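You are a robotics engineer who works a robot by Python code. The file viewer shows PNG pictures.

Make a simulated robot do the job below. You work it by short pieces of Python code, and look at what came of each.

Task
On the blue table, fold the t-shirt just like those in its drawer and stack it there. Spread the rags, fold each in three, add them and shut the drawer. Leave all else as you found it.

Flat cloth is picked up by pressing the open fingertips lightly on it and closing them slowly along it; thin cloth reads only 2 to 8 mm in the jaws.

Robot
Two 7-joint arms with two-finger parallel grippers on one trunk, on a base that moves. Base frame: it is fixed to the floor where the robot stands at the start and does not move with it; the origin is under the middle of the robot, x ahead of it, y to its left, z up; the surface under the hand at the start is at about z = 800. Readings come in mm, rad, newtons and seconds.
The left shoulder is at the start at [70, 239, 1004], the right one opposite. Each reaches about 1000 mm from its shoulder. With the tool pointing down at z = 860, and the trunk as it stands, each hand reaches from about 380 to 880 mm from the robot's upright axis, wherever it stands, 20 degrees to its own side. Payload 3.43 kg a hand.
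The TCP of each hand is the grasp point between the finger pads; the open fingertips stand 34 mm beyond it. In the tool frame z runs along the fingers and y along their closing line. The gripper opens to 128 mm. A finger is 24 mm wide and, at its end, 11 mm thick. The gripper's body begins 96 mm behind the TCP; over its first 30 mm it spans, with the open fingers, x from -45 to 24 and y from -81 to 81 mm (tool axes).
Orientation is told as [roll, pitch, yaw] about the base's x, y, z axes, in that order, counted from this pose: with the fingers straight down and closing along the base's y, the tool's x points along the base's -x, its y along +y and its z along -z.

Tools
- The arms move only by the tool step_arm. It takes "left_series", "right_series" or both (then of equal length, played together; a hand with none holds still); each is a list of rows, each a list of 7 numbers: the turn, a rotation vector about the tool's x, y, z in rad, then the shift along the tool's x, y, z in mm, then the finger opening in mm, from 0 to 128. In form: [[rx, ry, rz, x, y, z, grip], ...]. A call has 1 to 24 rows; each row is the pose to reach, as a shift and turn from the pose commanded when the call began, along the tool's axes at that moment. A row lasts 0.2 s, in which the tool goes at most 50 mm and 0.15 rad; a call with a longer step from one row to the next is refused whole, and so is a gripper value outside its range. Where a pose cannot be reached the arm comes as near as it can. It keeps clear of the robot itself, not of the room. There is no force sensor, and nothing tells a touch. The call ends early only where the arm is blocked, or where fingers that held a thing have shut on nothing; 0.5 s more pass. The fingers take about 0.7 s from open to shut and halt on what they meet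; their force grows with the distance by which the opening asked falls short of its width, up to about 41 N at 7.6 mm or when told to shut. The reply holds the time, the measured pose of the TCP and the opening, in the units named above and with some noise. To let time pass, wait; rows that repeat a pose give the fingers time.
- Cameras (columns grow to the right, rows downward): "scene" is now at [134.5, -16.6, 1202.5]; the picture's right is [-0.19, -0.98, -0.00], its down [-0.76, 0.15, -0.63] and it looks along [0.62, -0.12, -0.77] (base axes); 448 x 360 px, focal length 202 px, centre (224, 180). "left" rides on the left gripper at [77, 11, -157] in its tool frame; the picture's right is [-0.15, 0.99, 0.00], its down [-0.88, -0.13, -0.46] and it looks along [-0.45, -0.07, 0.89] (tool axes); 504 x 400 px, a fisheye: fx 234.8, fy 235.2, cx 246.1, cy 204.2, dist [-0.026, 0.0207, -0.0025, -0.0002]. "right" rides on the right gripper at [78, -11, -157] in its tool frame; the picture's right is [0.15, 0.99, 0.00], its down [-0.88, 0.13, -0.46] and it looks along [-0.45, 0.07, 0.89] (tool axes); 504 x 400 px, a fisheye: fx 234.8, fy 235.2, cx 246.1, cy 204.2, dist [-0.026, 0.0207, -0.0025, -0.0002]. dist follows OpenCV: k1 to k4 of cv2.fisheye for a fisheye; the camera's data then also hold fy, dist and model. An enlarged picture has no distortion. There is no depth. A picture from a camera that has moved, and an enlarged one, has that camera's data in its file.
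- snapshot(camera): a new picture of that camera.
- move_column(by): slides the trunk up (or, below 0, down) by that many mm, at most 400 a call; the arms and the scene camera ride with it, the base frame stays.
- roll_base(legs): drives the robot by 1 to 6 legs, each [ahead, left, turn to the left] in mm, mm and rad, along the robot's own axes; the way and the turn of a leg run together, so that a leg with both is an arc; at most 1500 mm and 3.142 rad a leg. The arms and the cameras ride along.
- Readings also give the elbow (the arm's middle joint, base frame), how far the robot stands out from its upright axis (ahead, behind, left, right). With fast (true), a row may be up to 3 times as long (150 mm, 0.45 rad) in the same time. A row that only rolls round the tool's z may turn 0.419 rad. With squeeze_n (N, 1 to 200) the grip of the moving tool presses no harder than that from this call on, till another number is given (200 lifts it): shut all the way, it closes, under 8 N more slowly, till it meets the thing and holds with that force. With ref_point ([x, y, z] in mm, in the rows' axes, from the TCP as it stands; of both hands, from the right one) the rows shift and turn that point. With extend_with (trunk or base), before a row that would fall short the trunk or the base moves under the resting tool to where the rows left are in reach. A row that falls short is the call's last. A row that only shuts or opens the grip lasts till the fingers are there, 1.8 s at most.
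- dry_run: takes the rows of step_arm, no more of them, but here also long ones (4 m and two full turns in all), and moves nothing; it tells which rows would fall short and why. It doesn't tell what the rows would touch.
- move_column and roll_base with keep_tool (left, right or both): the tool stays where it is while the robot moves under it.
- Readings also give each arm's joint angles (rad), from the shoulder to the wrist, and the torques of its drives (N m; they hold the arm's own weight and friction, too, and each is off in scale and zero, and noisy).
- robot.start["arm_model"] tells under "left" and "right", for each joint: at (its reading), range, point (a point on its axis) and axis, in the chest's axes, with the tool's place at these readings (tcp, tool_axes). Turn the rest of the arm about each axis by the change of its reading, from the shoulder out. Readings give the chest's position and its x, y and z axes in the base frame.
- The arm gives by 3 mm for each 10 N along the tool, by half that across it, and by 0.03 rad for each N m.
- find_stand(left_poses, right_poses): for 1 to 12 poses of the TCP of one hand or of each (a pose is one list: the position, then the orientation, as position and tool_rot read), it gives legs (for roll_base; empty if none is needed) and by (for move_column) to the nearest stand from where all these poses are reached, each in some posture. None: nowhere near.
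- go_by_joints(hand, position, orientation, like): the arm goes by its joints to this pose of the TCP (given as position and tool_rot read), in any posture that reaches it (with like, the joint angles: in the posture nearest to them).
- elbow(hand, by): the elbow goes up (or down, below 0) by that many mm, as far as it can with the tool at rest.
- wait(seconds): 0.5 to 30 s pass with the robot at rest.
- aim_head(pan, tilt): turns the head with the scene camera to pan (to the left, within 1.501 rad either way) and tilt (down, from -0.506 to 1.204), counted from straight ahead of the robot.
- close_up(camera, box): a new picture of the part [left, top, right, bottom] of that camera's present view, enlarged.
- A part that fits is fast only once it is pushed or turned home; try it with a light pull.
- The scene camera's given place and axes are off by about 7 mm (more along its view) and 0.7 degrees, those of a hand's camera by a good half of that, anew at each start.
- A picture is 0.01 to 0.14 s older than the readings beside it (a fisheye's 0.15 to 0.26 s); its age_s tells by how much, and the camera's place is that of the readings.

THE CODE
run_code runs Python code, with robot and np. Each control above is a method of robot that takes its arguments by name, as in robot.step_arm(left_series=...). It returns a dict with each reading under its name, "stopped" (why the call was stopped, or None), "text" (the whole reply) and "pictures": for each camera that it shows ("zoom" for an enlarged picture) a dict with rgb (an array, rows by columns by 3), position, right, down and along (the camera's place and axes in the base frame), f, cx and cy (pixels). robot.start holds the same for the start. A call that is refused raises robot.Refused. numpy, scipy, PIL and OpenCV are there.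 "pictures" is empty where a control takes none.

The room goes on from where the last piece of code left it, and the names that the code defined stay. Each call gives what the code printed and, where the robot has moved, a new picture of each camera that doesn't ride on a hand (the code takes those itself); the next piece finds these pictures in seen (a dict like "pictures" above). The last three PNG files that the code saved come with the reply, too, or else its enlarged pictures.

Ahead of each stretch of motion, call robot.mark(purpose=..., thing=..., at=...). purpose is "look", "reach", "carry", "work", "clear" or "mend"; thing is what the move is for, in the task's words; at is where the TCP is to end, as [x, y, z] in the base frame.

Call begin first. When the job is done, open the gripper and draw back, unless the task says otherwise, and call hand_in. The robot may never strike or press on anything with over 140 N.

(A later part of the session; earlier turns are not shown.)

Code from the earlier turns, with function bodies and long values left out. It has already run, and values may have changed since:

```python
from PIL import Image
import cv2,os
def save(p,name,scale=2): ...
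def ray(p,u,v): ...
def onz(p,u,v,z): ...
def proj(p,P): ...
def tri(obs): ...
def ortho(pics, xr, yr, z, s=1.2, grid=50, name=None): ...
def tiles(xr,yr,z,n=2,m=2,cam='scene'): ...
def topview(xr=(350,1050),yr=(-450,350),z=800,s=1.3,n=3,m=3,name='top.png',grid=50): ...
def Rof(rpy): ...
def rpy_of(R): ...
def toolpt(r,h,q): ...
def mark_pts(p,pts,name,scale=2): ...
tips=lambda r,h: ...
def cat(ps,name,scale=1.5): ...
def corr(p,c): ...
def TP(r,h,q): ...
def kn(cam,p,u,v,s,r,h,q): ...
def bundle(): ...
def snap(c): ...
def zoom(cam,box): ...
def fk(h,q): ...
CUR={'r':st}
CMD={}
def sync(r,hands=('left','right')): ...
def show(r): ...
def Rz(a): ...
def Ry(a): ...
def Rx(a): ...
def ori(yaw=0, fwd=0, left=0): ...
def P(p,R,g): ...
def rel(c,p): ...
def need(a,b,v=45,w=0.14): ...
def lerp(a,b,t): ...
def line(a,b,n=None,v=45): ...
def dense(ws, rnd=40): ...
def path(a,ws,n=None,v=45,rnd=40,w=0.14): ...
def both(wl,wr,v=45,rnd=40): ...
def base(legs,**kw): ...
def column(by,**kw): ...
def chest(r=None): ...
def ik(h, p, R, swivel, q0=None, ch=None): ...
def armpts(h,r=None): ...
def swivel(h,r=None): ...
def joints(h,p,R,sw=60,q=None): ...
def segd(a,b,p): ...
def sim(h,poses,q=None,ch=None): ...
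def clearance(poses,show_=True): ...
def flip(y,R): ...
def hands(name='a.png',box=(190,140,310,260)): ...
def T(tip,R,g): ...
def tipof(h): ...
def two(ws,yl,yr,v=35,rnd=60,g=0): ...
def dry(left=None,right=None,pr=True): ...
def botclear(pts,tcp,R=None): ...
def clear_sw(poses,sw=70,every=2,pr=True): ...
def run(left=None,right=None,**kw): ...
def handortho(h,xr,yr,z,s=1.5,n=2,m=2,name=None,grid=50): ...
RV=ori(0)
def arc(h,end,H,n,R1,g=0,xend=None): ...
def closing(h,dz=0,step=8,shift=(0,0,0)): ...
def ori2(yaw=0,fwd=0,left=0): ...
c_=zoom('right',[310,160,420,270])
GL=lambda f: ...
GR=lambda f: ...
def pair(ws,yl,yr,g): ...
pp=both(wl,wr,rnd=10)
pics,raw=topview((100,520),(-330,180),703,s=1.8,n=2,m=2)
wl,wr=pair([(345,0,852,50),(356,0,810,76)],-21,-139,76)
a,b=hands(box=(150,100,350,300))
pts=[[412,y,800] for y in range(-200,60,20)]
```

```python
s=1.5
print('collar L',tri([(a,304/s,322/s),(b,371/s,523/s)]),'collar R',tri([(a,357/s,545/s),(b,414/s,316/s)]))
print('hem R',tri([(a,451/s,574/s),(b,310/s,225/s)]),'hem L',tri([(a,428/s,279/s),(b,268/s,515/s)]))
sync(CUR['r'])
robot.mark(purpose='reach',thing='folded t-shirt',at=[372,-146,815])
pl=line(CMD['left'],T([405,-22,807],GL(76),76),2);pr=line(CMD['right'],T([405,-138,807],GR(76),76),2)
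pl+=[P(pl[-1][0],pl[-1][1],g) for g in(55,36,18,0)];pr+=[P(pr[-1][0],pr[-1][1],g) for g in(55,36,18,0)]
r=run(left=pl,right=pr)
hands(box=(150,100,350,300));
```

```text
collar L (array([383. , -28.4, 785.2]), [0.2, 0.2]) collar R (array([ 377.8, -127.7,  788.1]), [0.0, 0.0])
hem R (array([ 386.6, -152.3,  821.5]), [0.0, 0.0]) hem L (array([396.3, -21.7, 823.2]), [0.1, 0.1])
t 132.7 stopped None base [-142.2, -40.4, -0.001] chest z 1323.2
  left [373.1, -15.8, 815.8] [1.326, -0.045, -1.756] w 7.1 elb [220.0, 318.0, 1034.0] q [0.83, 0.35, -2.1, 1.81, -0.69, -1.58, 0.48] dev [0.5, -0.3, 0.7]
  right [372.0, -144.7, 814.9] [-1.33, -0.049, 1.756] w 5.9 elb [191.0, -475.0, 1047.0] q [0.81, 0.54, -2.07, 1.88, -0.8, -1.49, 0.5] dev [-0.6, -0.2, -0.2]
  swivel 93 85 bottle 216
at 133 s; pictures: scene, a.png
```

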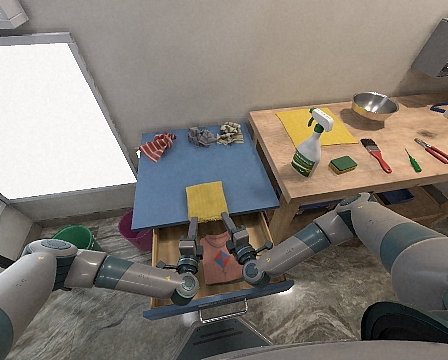

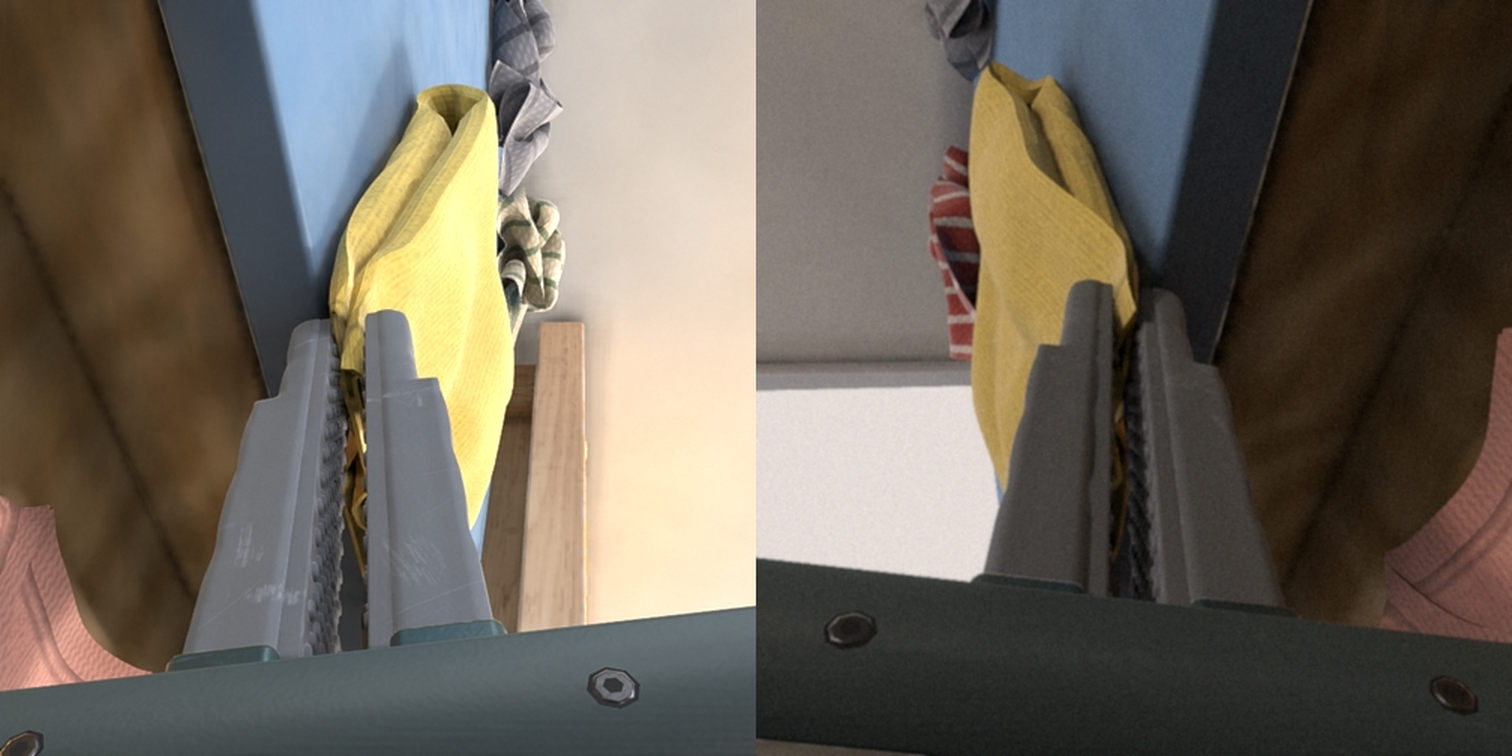

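```python
robot.mark(purpose='carry',thing='folded t-shirt',at=[193,-171,918])
wl,wr=pair([(407,0,850,56),(410,0,925,22),(392,-6,982,2),(290,-22,965,0),(200,-26,915,0),(193,-26,884,0)],-22,-138,0)
r=run(**both(wl,wr,v=28,rnd=40))
a,b=hands(box=(130,80,370,320));c_=zoom('scene',[150,170,300,320]);save(c_,'b.png')
```

```text
t 136.9 stopped None base [-142.2, -40.4, -0.001] chest z 1322.7
  left [193.4, -42.4, 917.9] [-0.002, -0.189, -1.571] w 7.1 elb [301.0, 322.0, 1154.0] q [1.16, 0.36, -1.75, 2.33, 0.99, -1.44, 0.42] dev [0.4, -0.9, 0.5]
  right [193.0, -171.0, 917.5] [0.003, -0.19, 1.569] w 5.6 elb [251.0, -541.0, 1218.0] q [1.29, 0.72, -1.93, 2.48, 0.96, -1.24, 0.28] dev [0.0, -0.5, 0.1]
  swivel 98 82 bottle 176
at 138 s; pictures: scene, a.png, b.png
```

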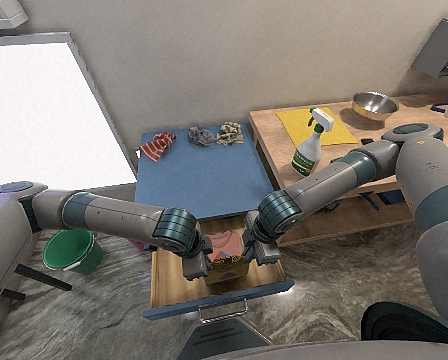

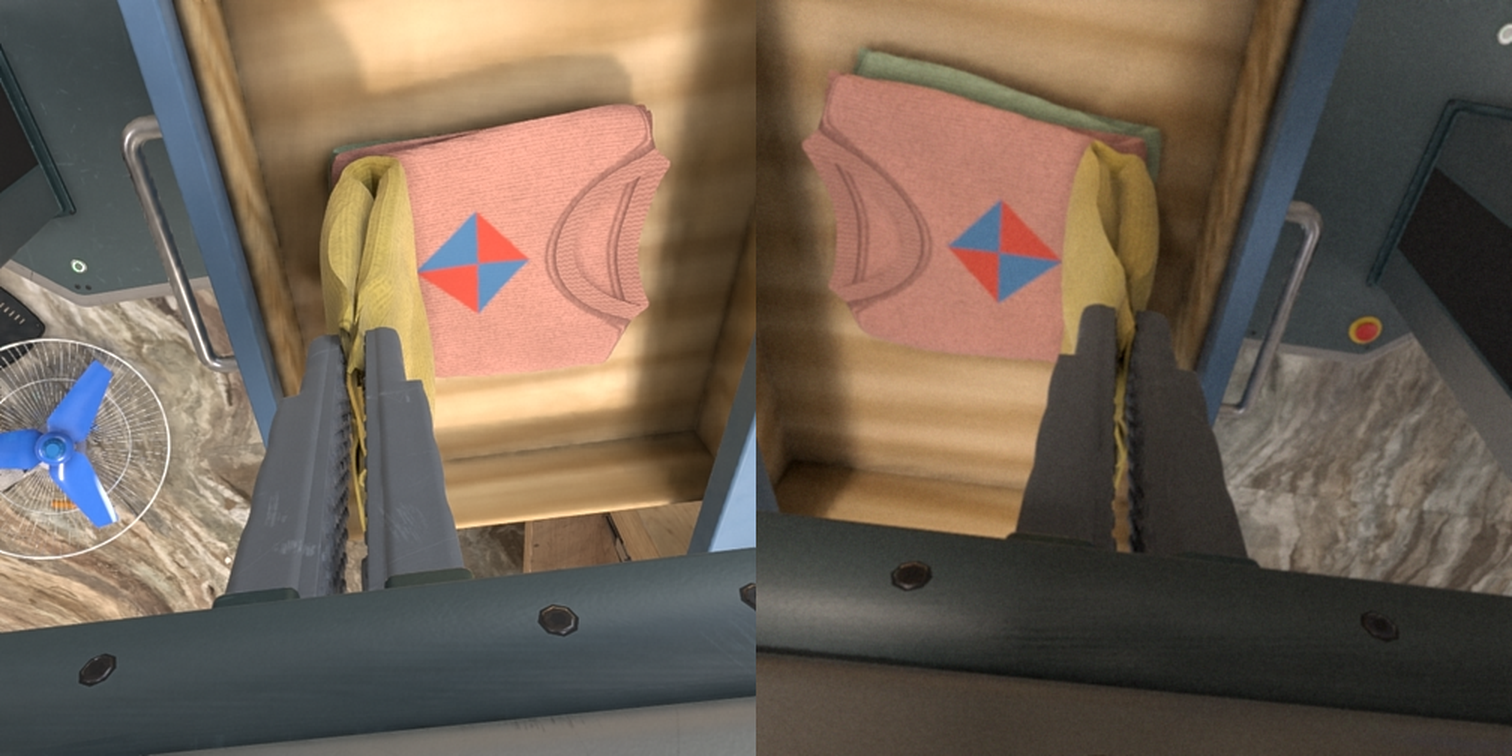

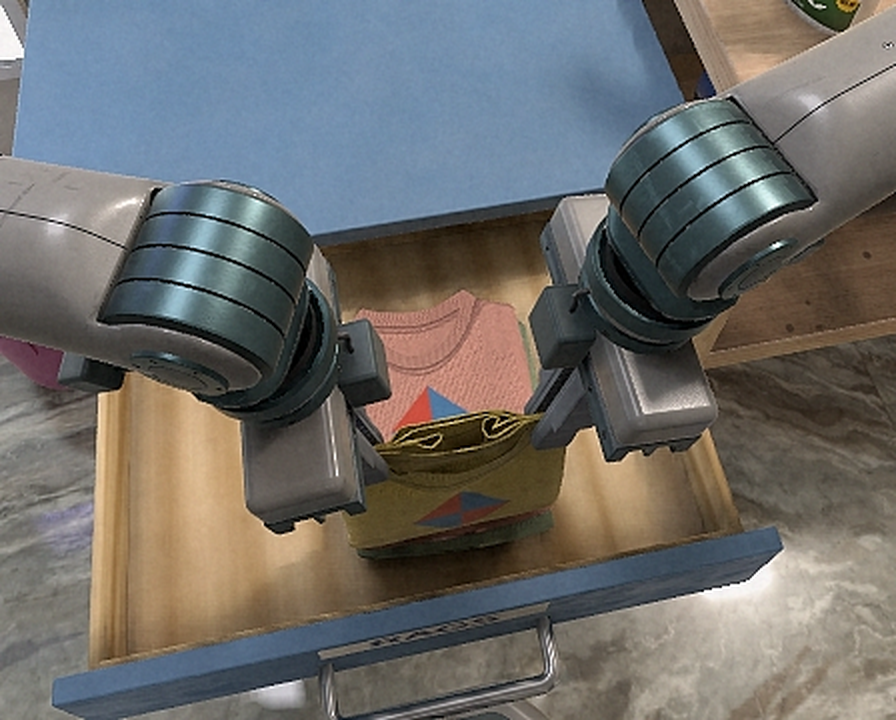

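```python
s=1.5
print('kite c',tri([(a,479/s,263/s),(b,244/s,255/s)]),'kite top',tri([(a,528/s,259/s),(b,193/s,245/s)]))
print('collar L',tri([(a,670/s,161/s),(b,75/s,294/s)]),'collar R',tri([(a,649/s,304/s),(b,47/s,146/s)]))
print('pink FL',onz(a,335/s,160/s,697).round(),'pink FR',onz(b,389/s,152/s,697).round())
print('my fold L',[onz(a,372/s,158/s,z).round() for z in(715,725,735)],'R',[onz(b,352/s,150/s,z).round() for z in(715,725,735)])
```

```text
kite c (array([ 264.2, -104.3,  711.9]), [0.2, 0.2]) kite top (array([ 295.2, -106.4,  712.3]), [0.3, 0.3])
collar L (array([374.3, -59.1, 711.4]), [0.3, 0.3]) collar R (array([ 376.1, -153.1,  710.3]), [0.1, 0.1])
pink FL [186. -33. 697.] pink FR [ 184. -175.  697.]
my fold L [array([207., -30., 715.]), array([207., -27., 725.]), array([207., -24., 735.])] R [array([ 205., -178.,  715.]), array([ 205., -181.,  725.]), array([ 205., -184.,  735.])]
at 138 s; pictures: none, as the robot has not moved
```

```python
robot.mark(purpose='carry',thing='folded t-shirt',at=[358,-171,763])
wl,wr=pair([(186,-26,868,-4),(232,-26,852,-14),(290,-26,815,-20),(328,-26,770,-20),(346,-26,732,-20)],-22,-138,0)
r=run(**both(wl,wr,v=20,rnd=25))
a,b=hands(box=(100,60,380,340));pics,raw=topview((100,520),(-330,180),725,s=1.8,n=2,m=2)
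```

```text
t 141.1 stopped None base [-142.2, -40.4, -0.001] chest z 1323.6
  left [357.9, -42.0, 764.6] [-0.36, -0.18, -1.503] w 7.4 elb [289.0, 282.0, 1110.0] q [1.05, 0.27, -1.68, 1.34, 1.53, -1.21, -0.5] dev [0.5, -0.5, 1.2]
  right [357.3, -169.7, 765.3] [0.361, -0.187, 1.501] w 5.9 elb [281.0, -460.0, 1163.0] q [1.17, 0.5, -1.89, 1.47, 1.69, -1.06, -0.65] dev [-0.1, 0.8, 1.9]
  swivel 95 78 bottle 112
at 142 s; pictures: scene, a.png, top.png
```

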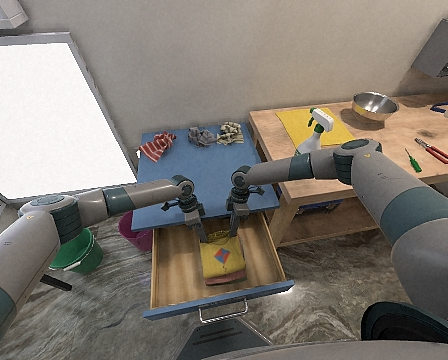

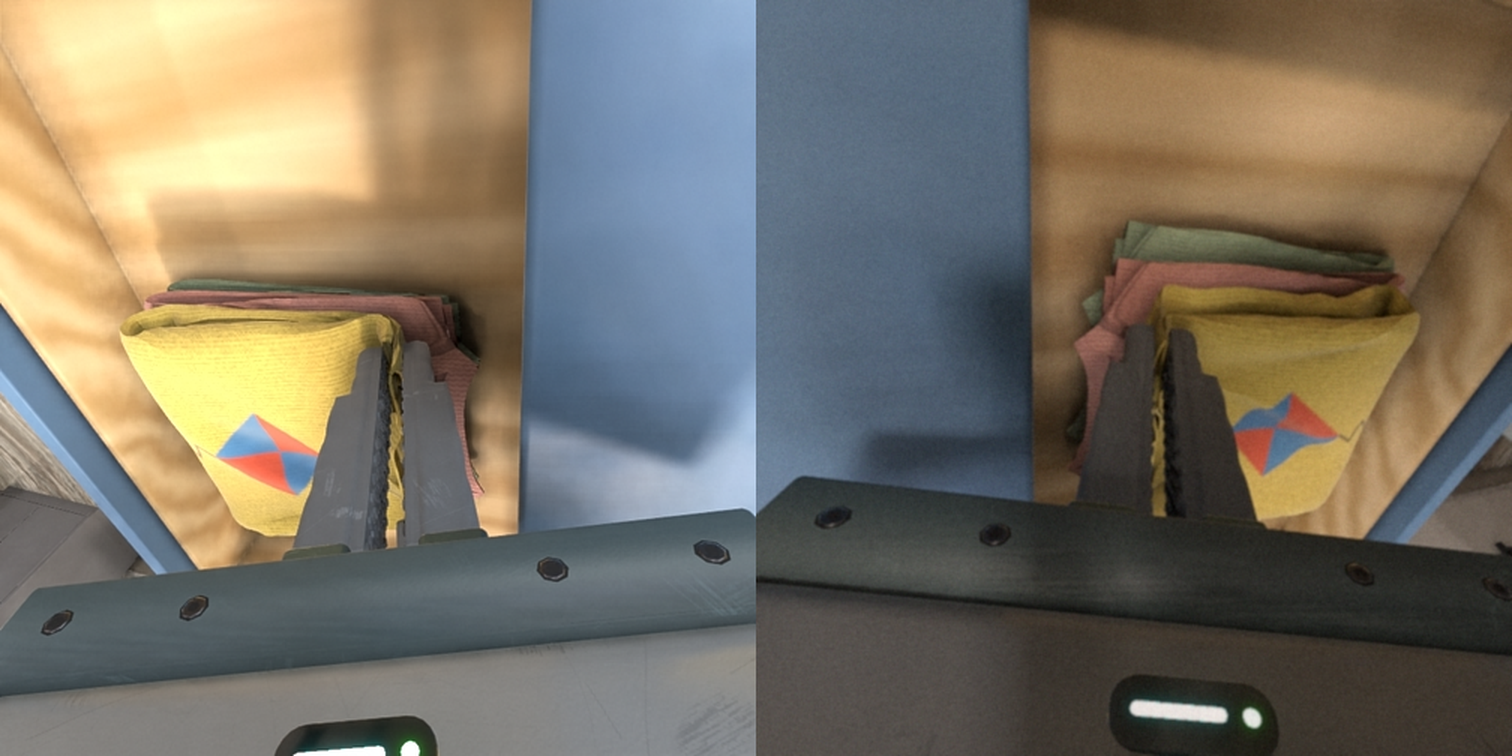

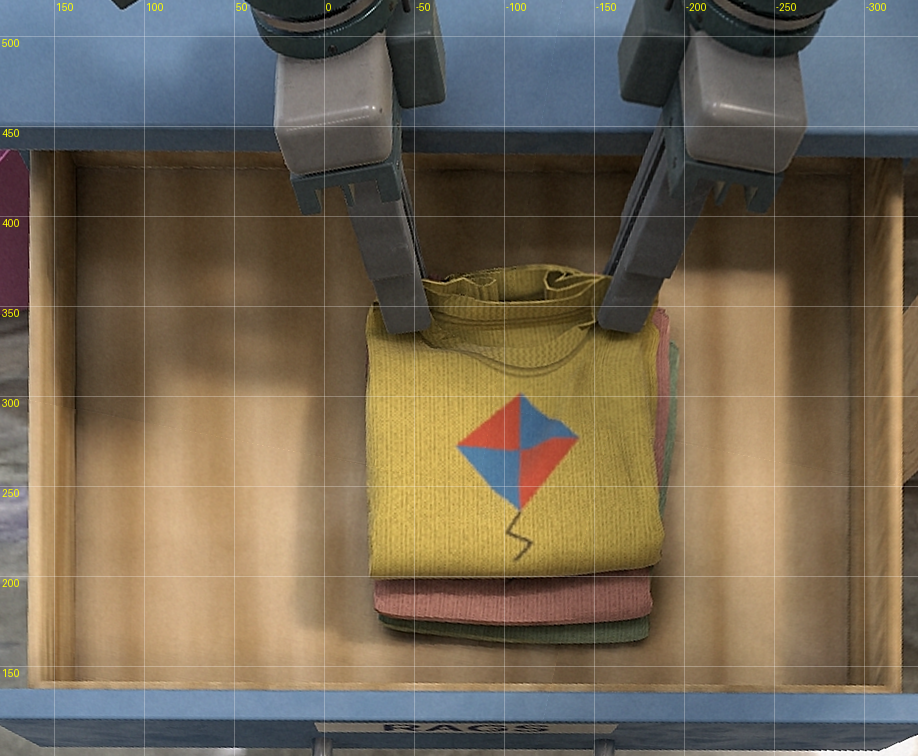

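```python
robot.mark(purpose='clear',thing='folded t-shirt',at=[366,-171,880])
pp={}
for h,y,Gf in(('left',-48,GL),('right',-164,GR)):
    a=[T([341,y,733],Gf(-20),0),T([335,y,733],Gf(-18),0),T([340,y,733],Gf(-12),20),T([349,y,732],Gf(-6),26),T([358,y,731],Gf(-1),26),T([367,y,730],Gf(2),26)]
    a+=line(a[-1],T([366,y,850],Gf(0),26),4);pp[h]=a
r=run(**pp)
a,b=hands(box=(130,80,370,320));pics,raw=topview((100,520),(-330,180),725,s=1.8,n=2,m=2)
```

```text
t 144.2 stopped None base [-142.2, -40.4, -0.001] chest z 1324.1
  left [366.2, -41.8, 884.1] [0.0, -0.194, -1.566] w 26.4 elb [310.0, 332.0, 1184.0] q [1.23, 0.39, -1.71, 1.84, 1.2, -1.22, -0.06] dev [0.2, -0.3, 0.7]
  right [365.4, -170.4, 882.9] [0.002, -0.194, 1.569] w 25.7 elb [276.0, -517.0, 1244.0] q [1.38, 0.66, -1.91, 1.96, 1.27, -1.03, -0.19] dev [-0.6, 0.1, -0.5]
  swivel 92 78 bottle 125
at 144 s; pictures: scene, a.png, top.png
```

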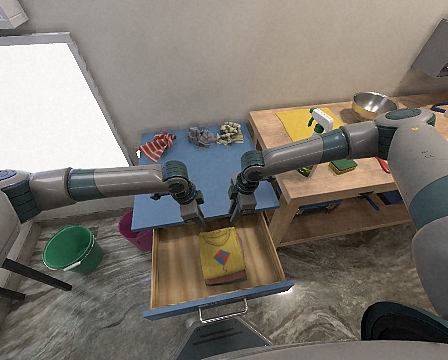

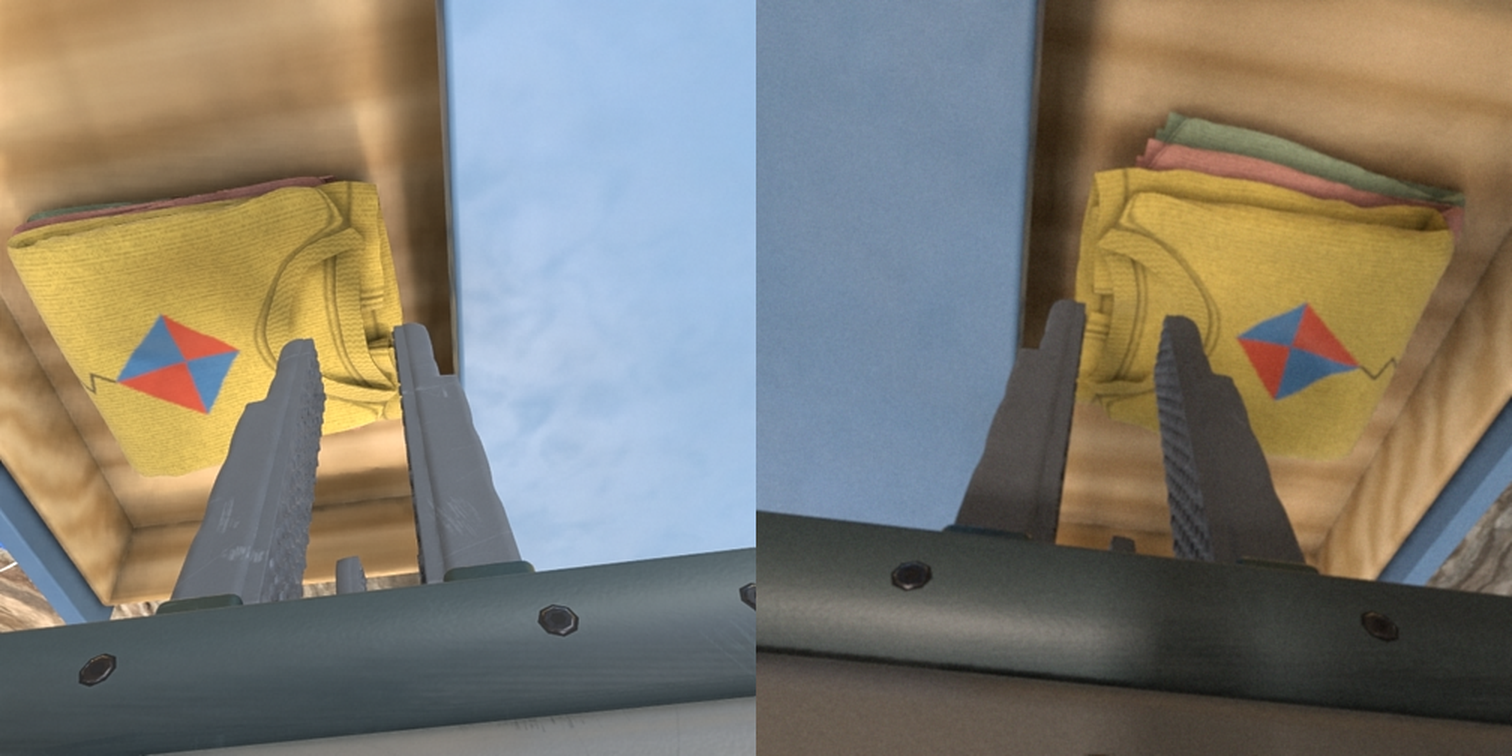

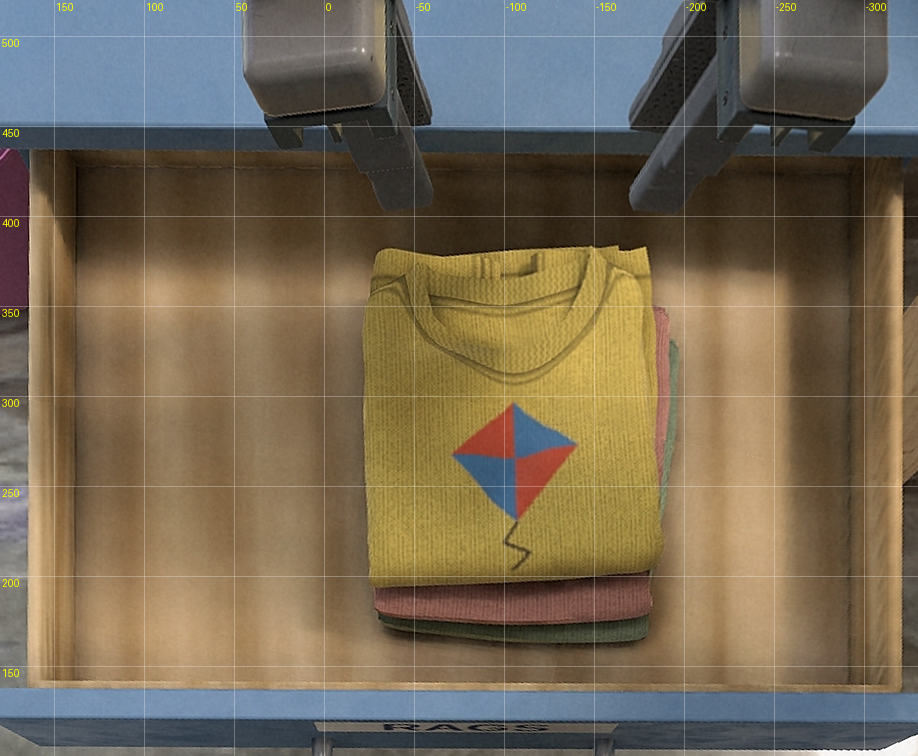

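```python
s=1.5;Zy=zoom('scene',[195,222,252,290])
print('kite c',tri([(a,182/s,363/s),(b,535/s,349/s)]),'kite bottom',tri([(a,119/s,381/s),(b,604/s,367/s)]),'kite top',tri([(a,238/s,351/s),(b,482/s,337/s)]))
save(Zy,'b.png')
c_=zoom('left',[120,150,270,290]);d_=zoom('right',[230,140,380,280]);cat([c_,d_],'a.png')
e_=zoom('scene',[130,115,255,170]);save(e_,'c.png')
```

```text
kite c (array([ 262.3, -105. ,  745.7]), [1.8, 1.8]) kite bottom (array([ 226.9, -105.5,  754.8]), [0.5, 0.5]) kite top (array([ 292.6, -105.4,  740.9]), [1.0, 1.0])
at 144 s; pictures: b.png, a.png, c.png
```

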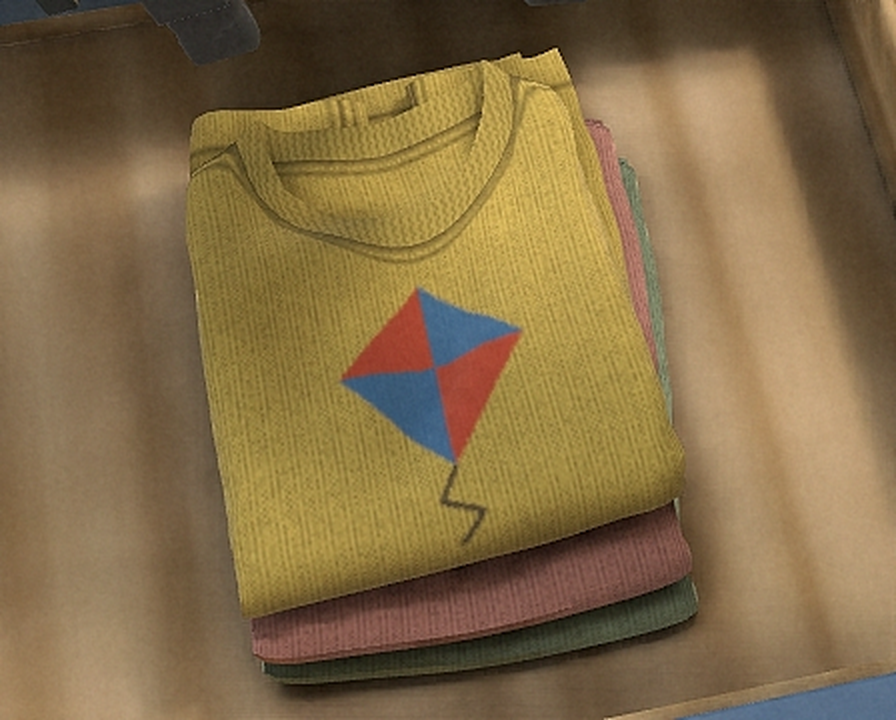

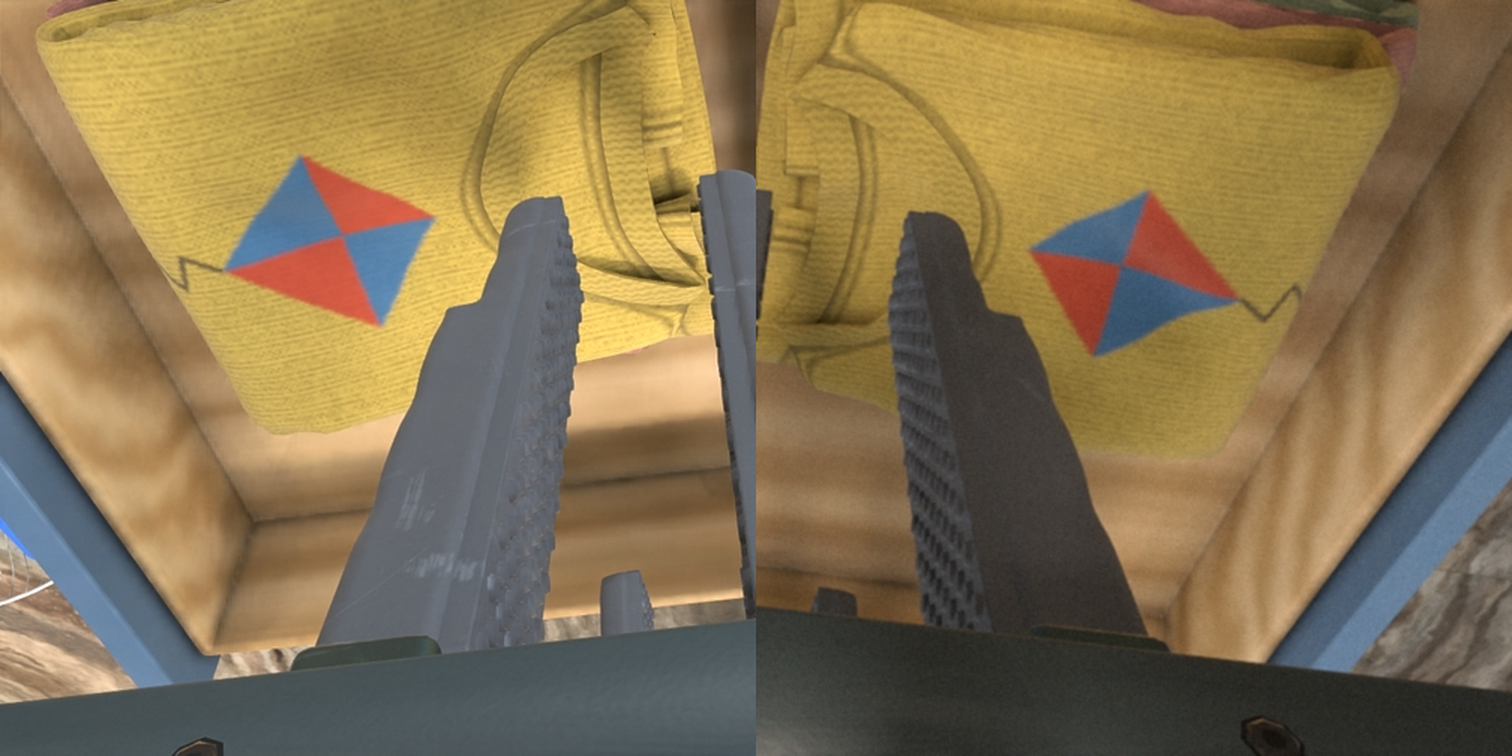

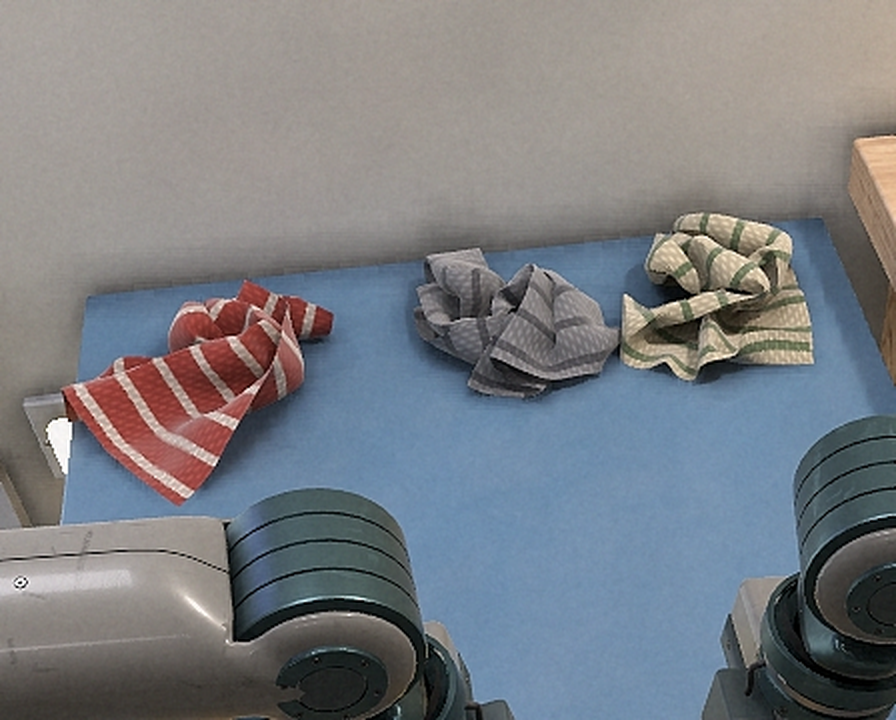

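```python
sync(CUR['r'])
robot.mark(purpose='work',thing='folded t-shirt (pat flat)',at=[224,-105,748])
Rp=ori(-10)
pl=path(CMD['left'],[T([260,-90,810],ori(-30),40),T([224,-105,775],Rp,40)],rnd=30)
pl+=line(pl[-1],T([224,-105,713],Rp,40),4);pl+=[pl[-1]]*2
pl+=path(pl[-1],[T([226,-105,800],Rp,40),T([380,60,880],ori(-45),40)],rnd=40)
pr=path(CMD['right'],[T([380,-270,900],ori(60),40)],n=6)
r=run(left=pl,right=pr)
Zy=zoom('scene',[195,222,252,290]);save(Zy,'b.png');a=snap('left');b=snap('right');cat([a,b],'a.png')
```

```text
t 150.8 stopped None base [-142.2, -40.4, -0.001] chest z 1323.4
  left [379.9, 59.8, 914.2] [-0.003, 0.0, -0.789] w 39.4 elb [288.0, 386.0, 1187.0] q [1.21, 0.52, -1.57, 1.91, 1.21, -1.5, 0.61] dev [-0.1, -0.2, 0.2]
  right [380.3, -269.4, 934.4] [0.0, 0.002, 1.049] w 39.7 elb [249.0, -561.0, 1287.0] q [1.49, 0.78, -1.9, 2.0, 1.34, -1.25, 0.22] dev [0.3, 0.6, 0.4]
  swivel 96 77 bottle 142
at 151 s; pictures: scene, b.png, a.png
```

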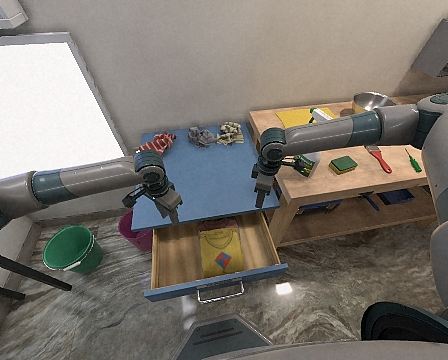

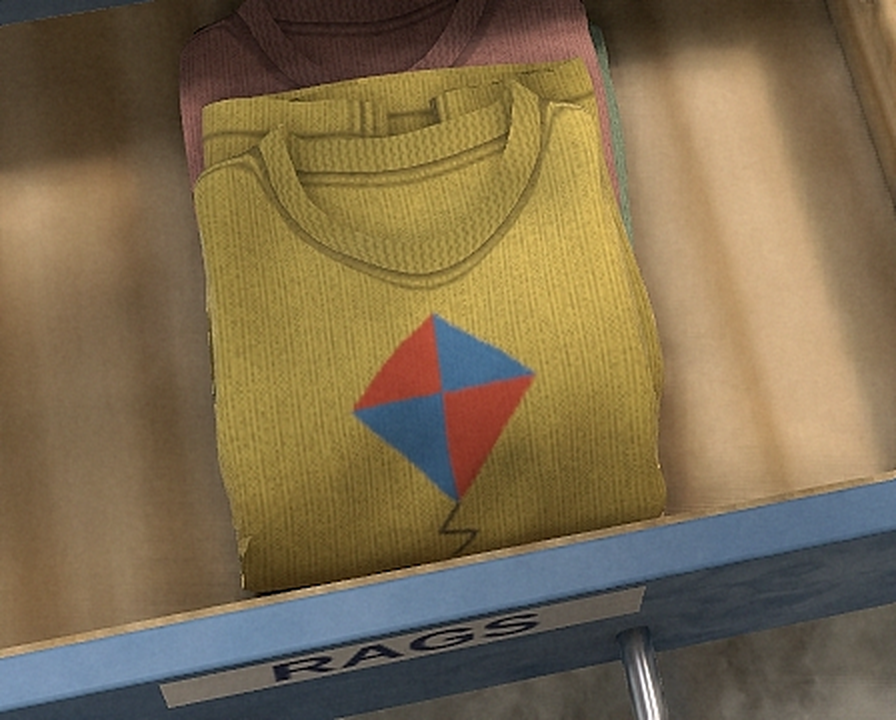

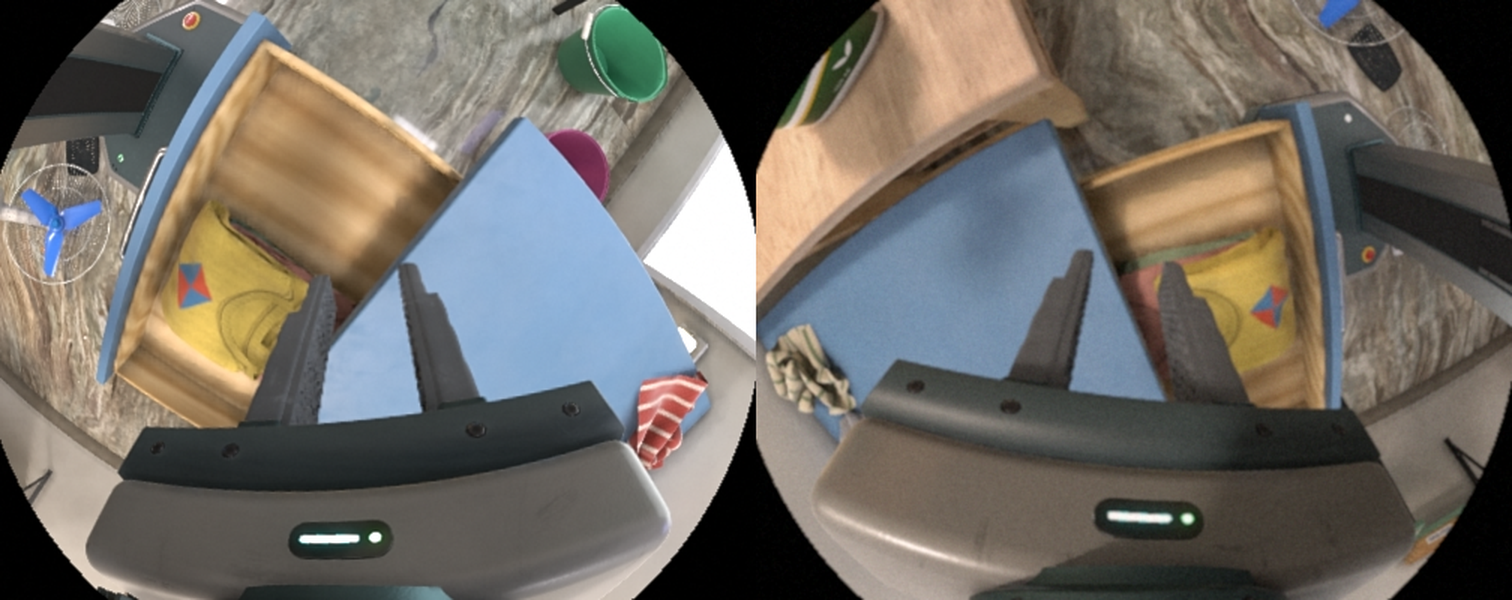

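```python
c_=zoom('left',[80,110,240,270]);d_=zoom('right',[240,120,390,270]);cat([c_,d_],'a.png')
pics,raw=topview((100,520),(-330,180),715,s=1.8,n=2,m=2)
print(r['text'])
```

```text
time_s: 150.8
left_position: [379.9, 59.8, 914.2]
left_tool_rot: [-0.003, 0.0, -0.789]
left_grip_width: 39.4
left_joint angles: [1.21, 0.525, -1.573, 1.911, 1.213, -1.499, 0.607]
left_joint torques: [16.43, 2.62, 6.49, 3.21, -0.32, -0.25, 0.3]
left_elbow: [288.0, 386.0, 1187.0]
right_position: [380.3, -269.4, 934.4]
right_tool_rot: [0.0, 0.002, 1.049]
right_grip_width: 39.7
right_joint angles: [1.491, 0.785, -1.901, 2.002, 1.344, -1.248, 0.215]
right_joint torques: [24.2, 1.23, 7.24, 1.24, 0.18, -0.24, 0.04]
right_elbow: [249.0, -561.0, 1287.0]
left joints allow a turn about the tool's z of: [3.665, -2.618]
right joints allow a turn about the tool's z of: [2.793, -3.142]
trunk travel left (down, up): [-804.0, 136.0]
robot x, y, heading: [-142.2, -40.4, -0.001]
stands out: [590.0, 300.0, 490.0, 600.0]
chest position: [-138.4, -41.4, 1323.4]
chest axes: [[1.0, 0.0004, -0.0042], [-0.0004, 1.0, 0.0005], [0.0042, -0.0005, 1.0]]
head pan, tilt: [-0.19, 0.881]
at 151 s; pictures: a.png, top.png
```

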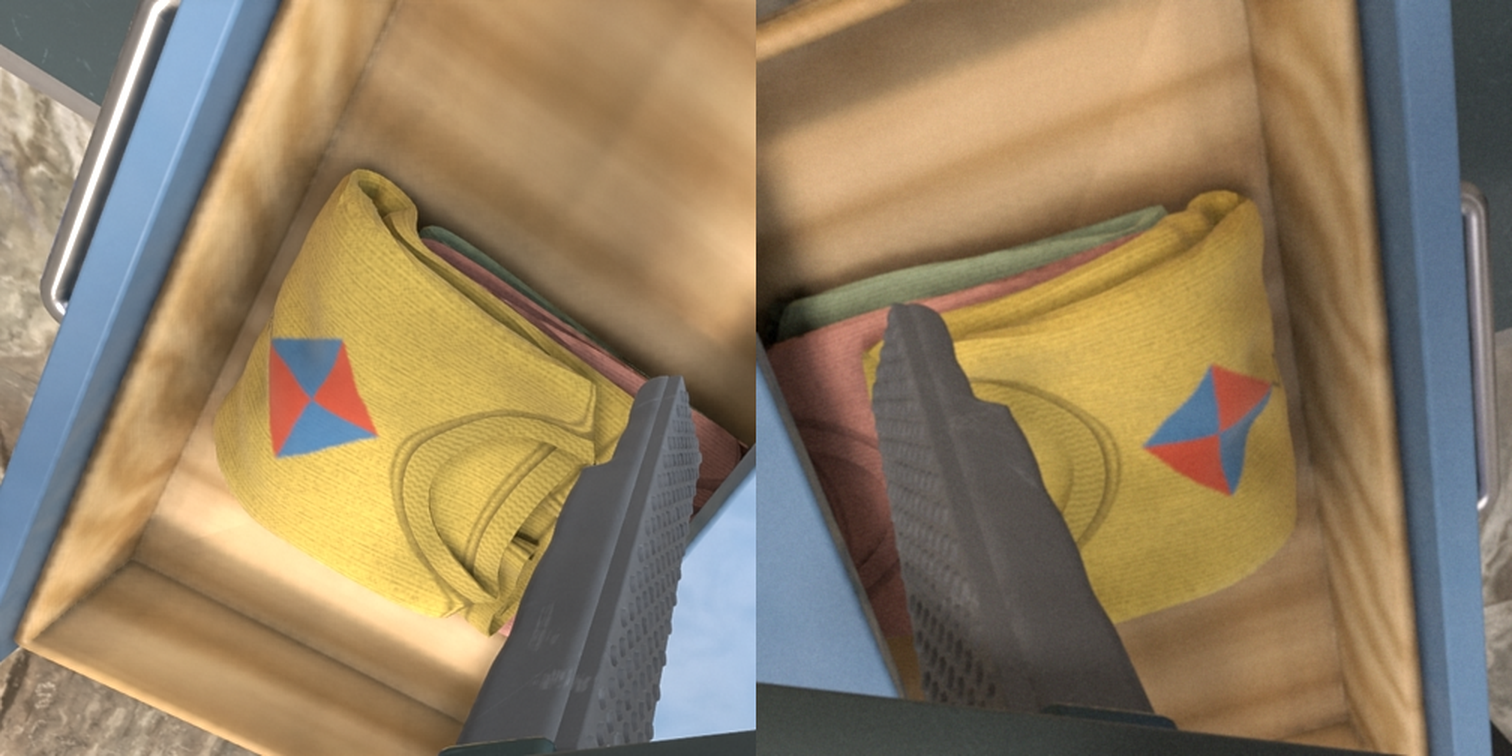

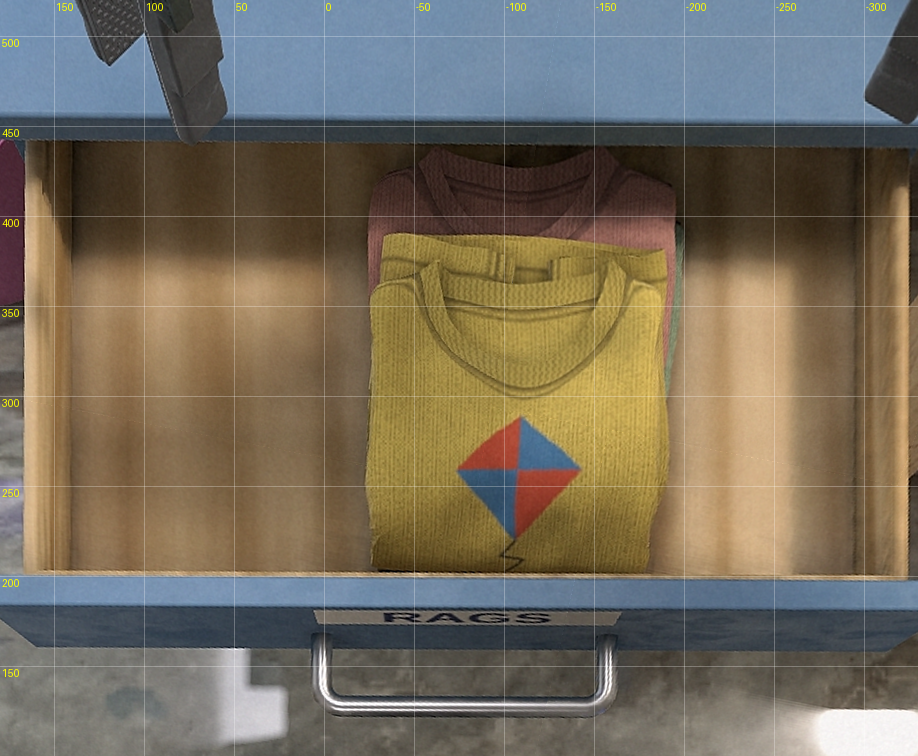

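```python
sync(CUR['r'])
robot.mark(purpose='mend',thing='drawer handle and t-shirt',at=[128,-110,718])
RHr=ori(90,20)
barx=134;Gh=np.array([barx,-110,704.])-18*RHr[:,2]
wr=[P([200,-180,900],ori(85,8),30),P(Gh-110*RHr[:,2],RHr,30),P(Gh-62*RHr[:,2],RHr,30)]
wl=[T([372,-60,850],ori(-12),50),T([373,-110,770],RV,50)]
pp=both(wl,wr,rnd=40)
print(dry(left=pp['left'],right=pp['right']+[P(Gh,RHr,30),P(Gh-[62,0,0],RHr,0)]))
r=run(**pp)
a,b=hands(box=(150,100,350,300))
mark_pts(b,[[barx,y,704] for y in(-150,-110,-70,-30)],'b.png',1.5)
pics,raw=topview((100,520),(-330,180),715,s=1.8,n=2,m=2)
```

```text
Traceback (most recent call last):
  File "code71", line 9, in <module>
    print(dry(left=pp['left'],right=pp['right']+[P(Gh,RHr,30),P(Gh-[62,0,0],RHr,0)]))
          ~~~^^^^^^^^^^^^^^^^^^^^^^^^^^^^^^^^^^^^^^^^^^^^^^^^^^^^^^^^^^^^^^^^^^^^^^^
  File "code35", line 9, in dry
    r=robot.dry_run(**kw);ok='short' not in r['text']
Refused: give rows for one hand, or as many for the one as for the other
at 151 s; pictures: none, as the robot has not moved
```

```python
print(dry(left=pp['left']+[pp['left'][-1]]*2,right=pp['right']+[P(Gh,RHr,30),P(Gh-[62,0,0],RHr,0)]))
r=run(**pp)
a,b=hands(box=(150,100,350,300))
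mark_pts(b,[[barx,y,704] for y in(-150,-110,-70,-30)],'b.png',1.5)
pics,raw=topview((100,520),(-330,180),715,s=1.8,n=2,m=2)
```

```text
DRY every row is in reach
True
t 153.2 stopped None base [-142.2, -40.4, -0.001] chest z 1323.1
  left [374.0, -109.3, 802.7] [0.004, 0.002, 0.0] w 49.3 elb [286.0, 214.0, 1090.0] q [1.0, 0.11, -1.56, 1.49, 1.0, -1.48, 1.4] dev [1.0, 0.7, -1.3]
  right [107.1, -110.4, 779.4] [-0.349, -0.002, 1.571] w 31.9 elb [254.0, -351.0, 1055.0] q [0.94, 0.22, -2.3, 2.32, 0.3, -1.75, 0.8] dev [0.5, -0.4, 0.2]
  swivel 109 100 bottle 194
at 153 s; pictures: scene, a.png, b.png, top.png
```

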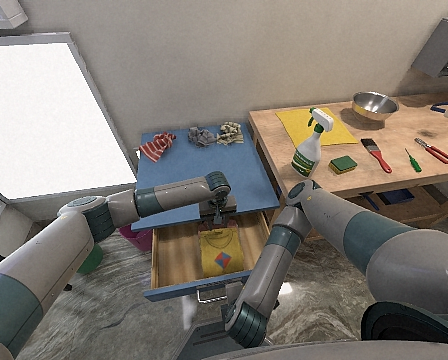

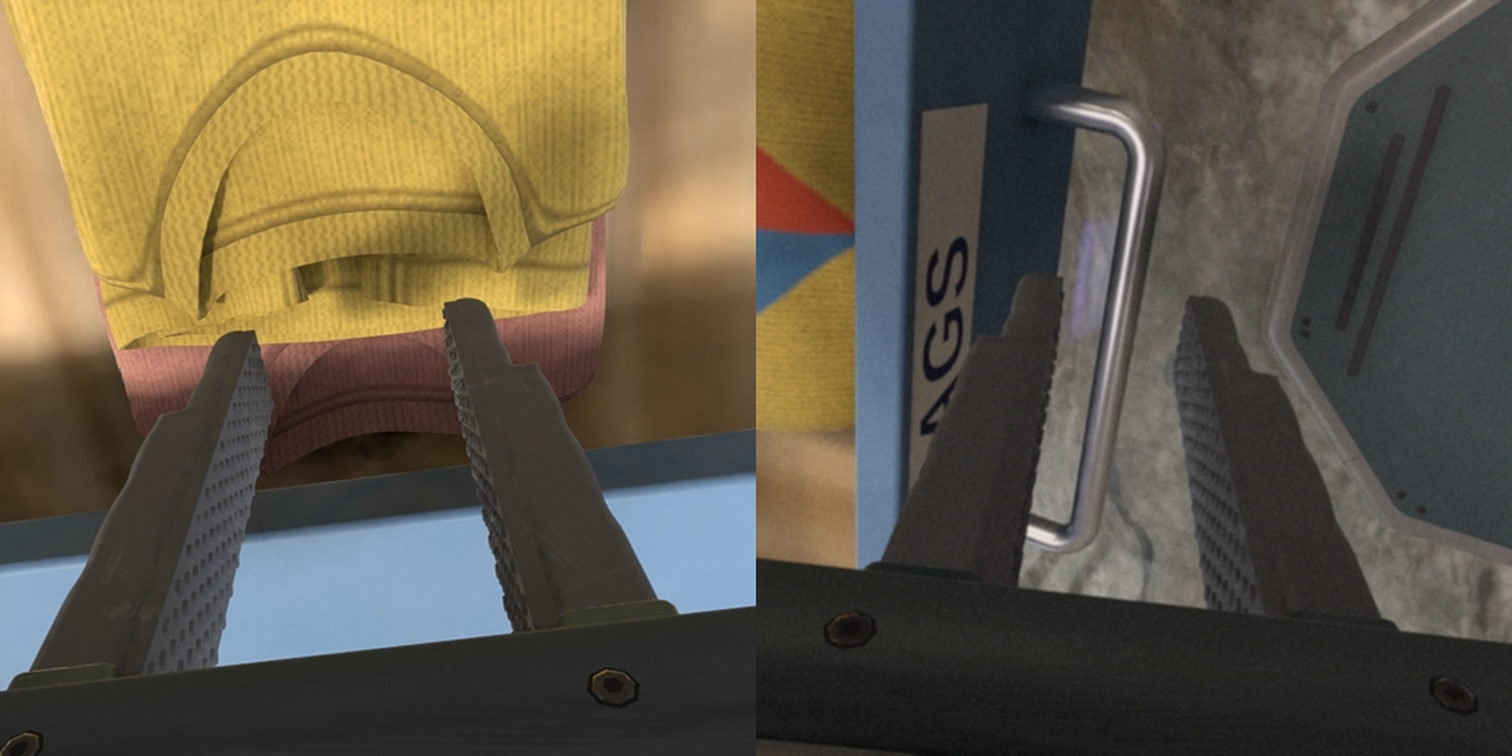

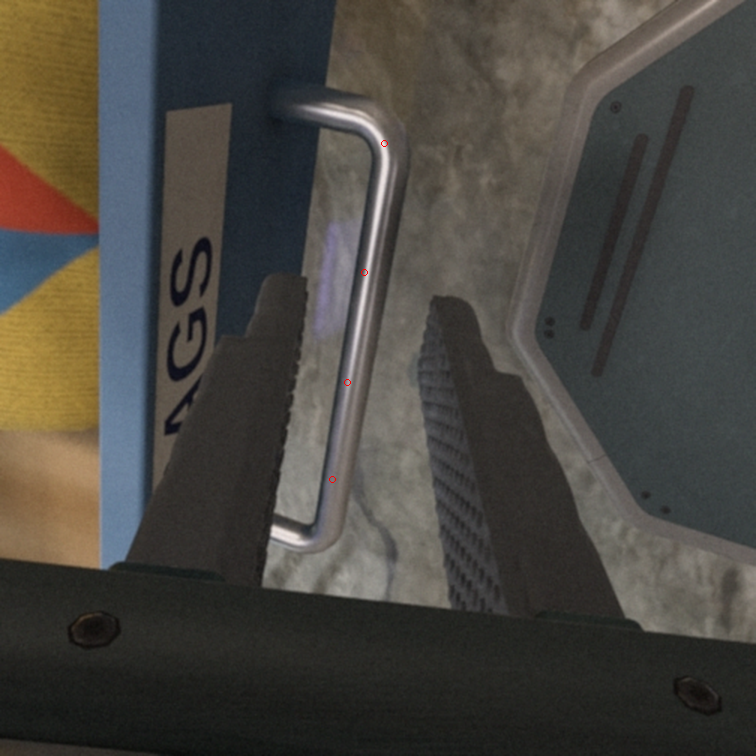

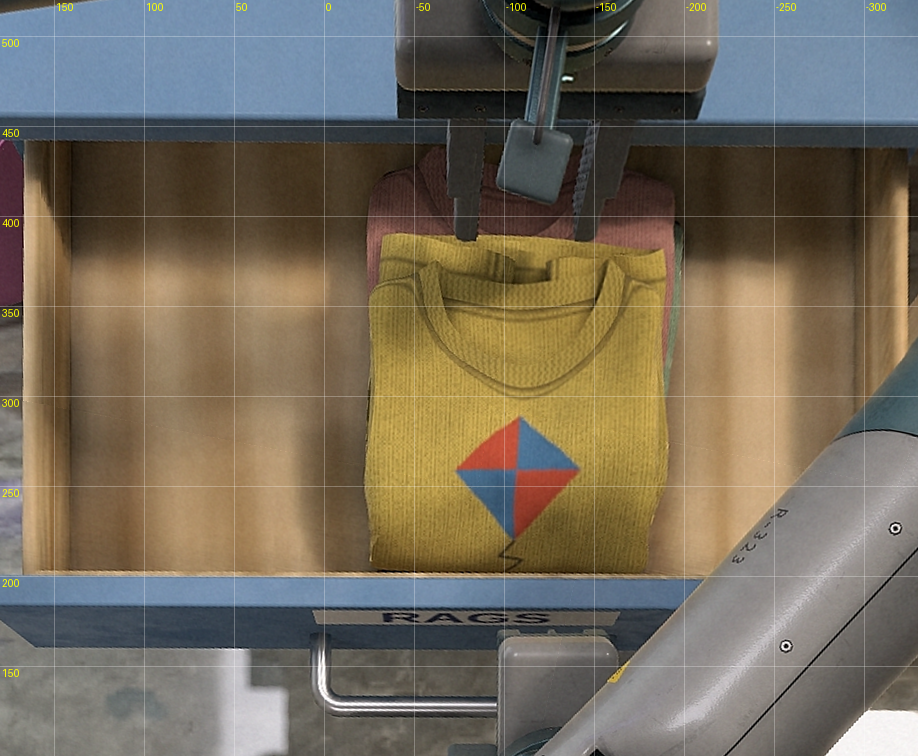

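```python
s=1.5
def so(u,v,xr=(100,520),yr=(-330,180),z=715,sc=1.8): return [xr[1]-v/sc,yr[1]-u/sc,z]
Sx=pics[0]
def sobs(u,v,**k): uv=proj(Sx,so(u,v,**k));return (Sx,uv[0],uv[1])
print('collar tip L',tri([(a,501/s,273/s),sobs(438,260)]),'collar tip R',tri([(a,202/s,322/s),sobs(610,256)]))
print('hem L',tri([(a,587/s,303/s),sobs(384,234)]),'hem R',tri([(a,121/s,348/s),sobs(665,249)]))
for z in(710,720): print(z,onz(a,350/s,324/s,z).round(),onz(a,350/s,255/s,z).round())
```

```text
collar tip L (array([371. , -63. , 725.7]), [0.5, 0.5]) collar tip R (array([ 370.2, -157.3,  732.6]), [0.7, 0.7])
hem L (array([390.1, -33.4, 715. ]), [0.0, 0.0]) hem R (array([ 377.7, -188.2,  725. ]), [0.7, 0.7])
710 [ 387. -114.  710.] [ 363. -110.  710.]
720 [ 383. -113.  720.] [ 360. -109.  720.]
at 153 s; pictures: none, as the robot has not moved
```

```python
sync(CUR['r'])
Gh=np.array([132,-110,704.])-18*RHr[:,2]
robot.mark(purpose='mend',thing='drawer and t-shirt',at=list(Gh-[34,0,0]))
pr=line(CMD['right'],P(Gh,RHr,30),3)+[P(Gh,RHr,0)]*3
pl=line(CMD['left'],T([373,-110,735],RV,44),3)+[T([373,-110,735],RV,44)]+line(T([373,-110,735],RV,44),T([373,-110,703],RV,44),2)
pr+=[pr[-1]]+line(pr[-1],P(Gh+[-34,.4,0],RHr,0),4)
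r=run(left=pl,right=pr)
a,b=hands(box=(130,60,370,300));pics,raw=topview((100,520),(-330,180),715,s=1.8,n=2,m=2)
```

```text
t 156.6 stopped None base [-142.2, -40.5, -0.001] chest z 1323.4
  left [379.3, -113.8, 755.5] [-0.012, -0.012, -0.003] w 43.1 elb [272.0, 202.0, 1069.0] q [0.94, 0.08, -1.57, 1.36, 0.95, -1.38, 1.33] dev [6.3, -3.8, 18.5]
  right [87.8, -109.6, 721.2] [-0.346, 0.002, 1.569] w 11.8 elb [203.0, -376.0, 1010.0] q [0.77, 0.28, -2.25, 2.16, 0.16, -1.68, 0.68] dev [-4.0, 0.0, 0.3]
  swivel 109 111 bottle 228
at 158 s; pictures: scene, a.png, top.png
```

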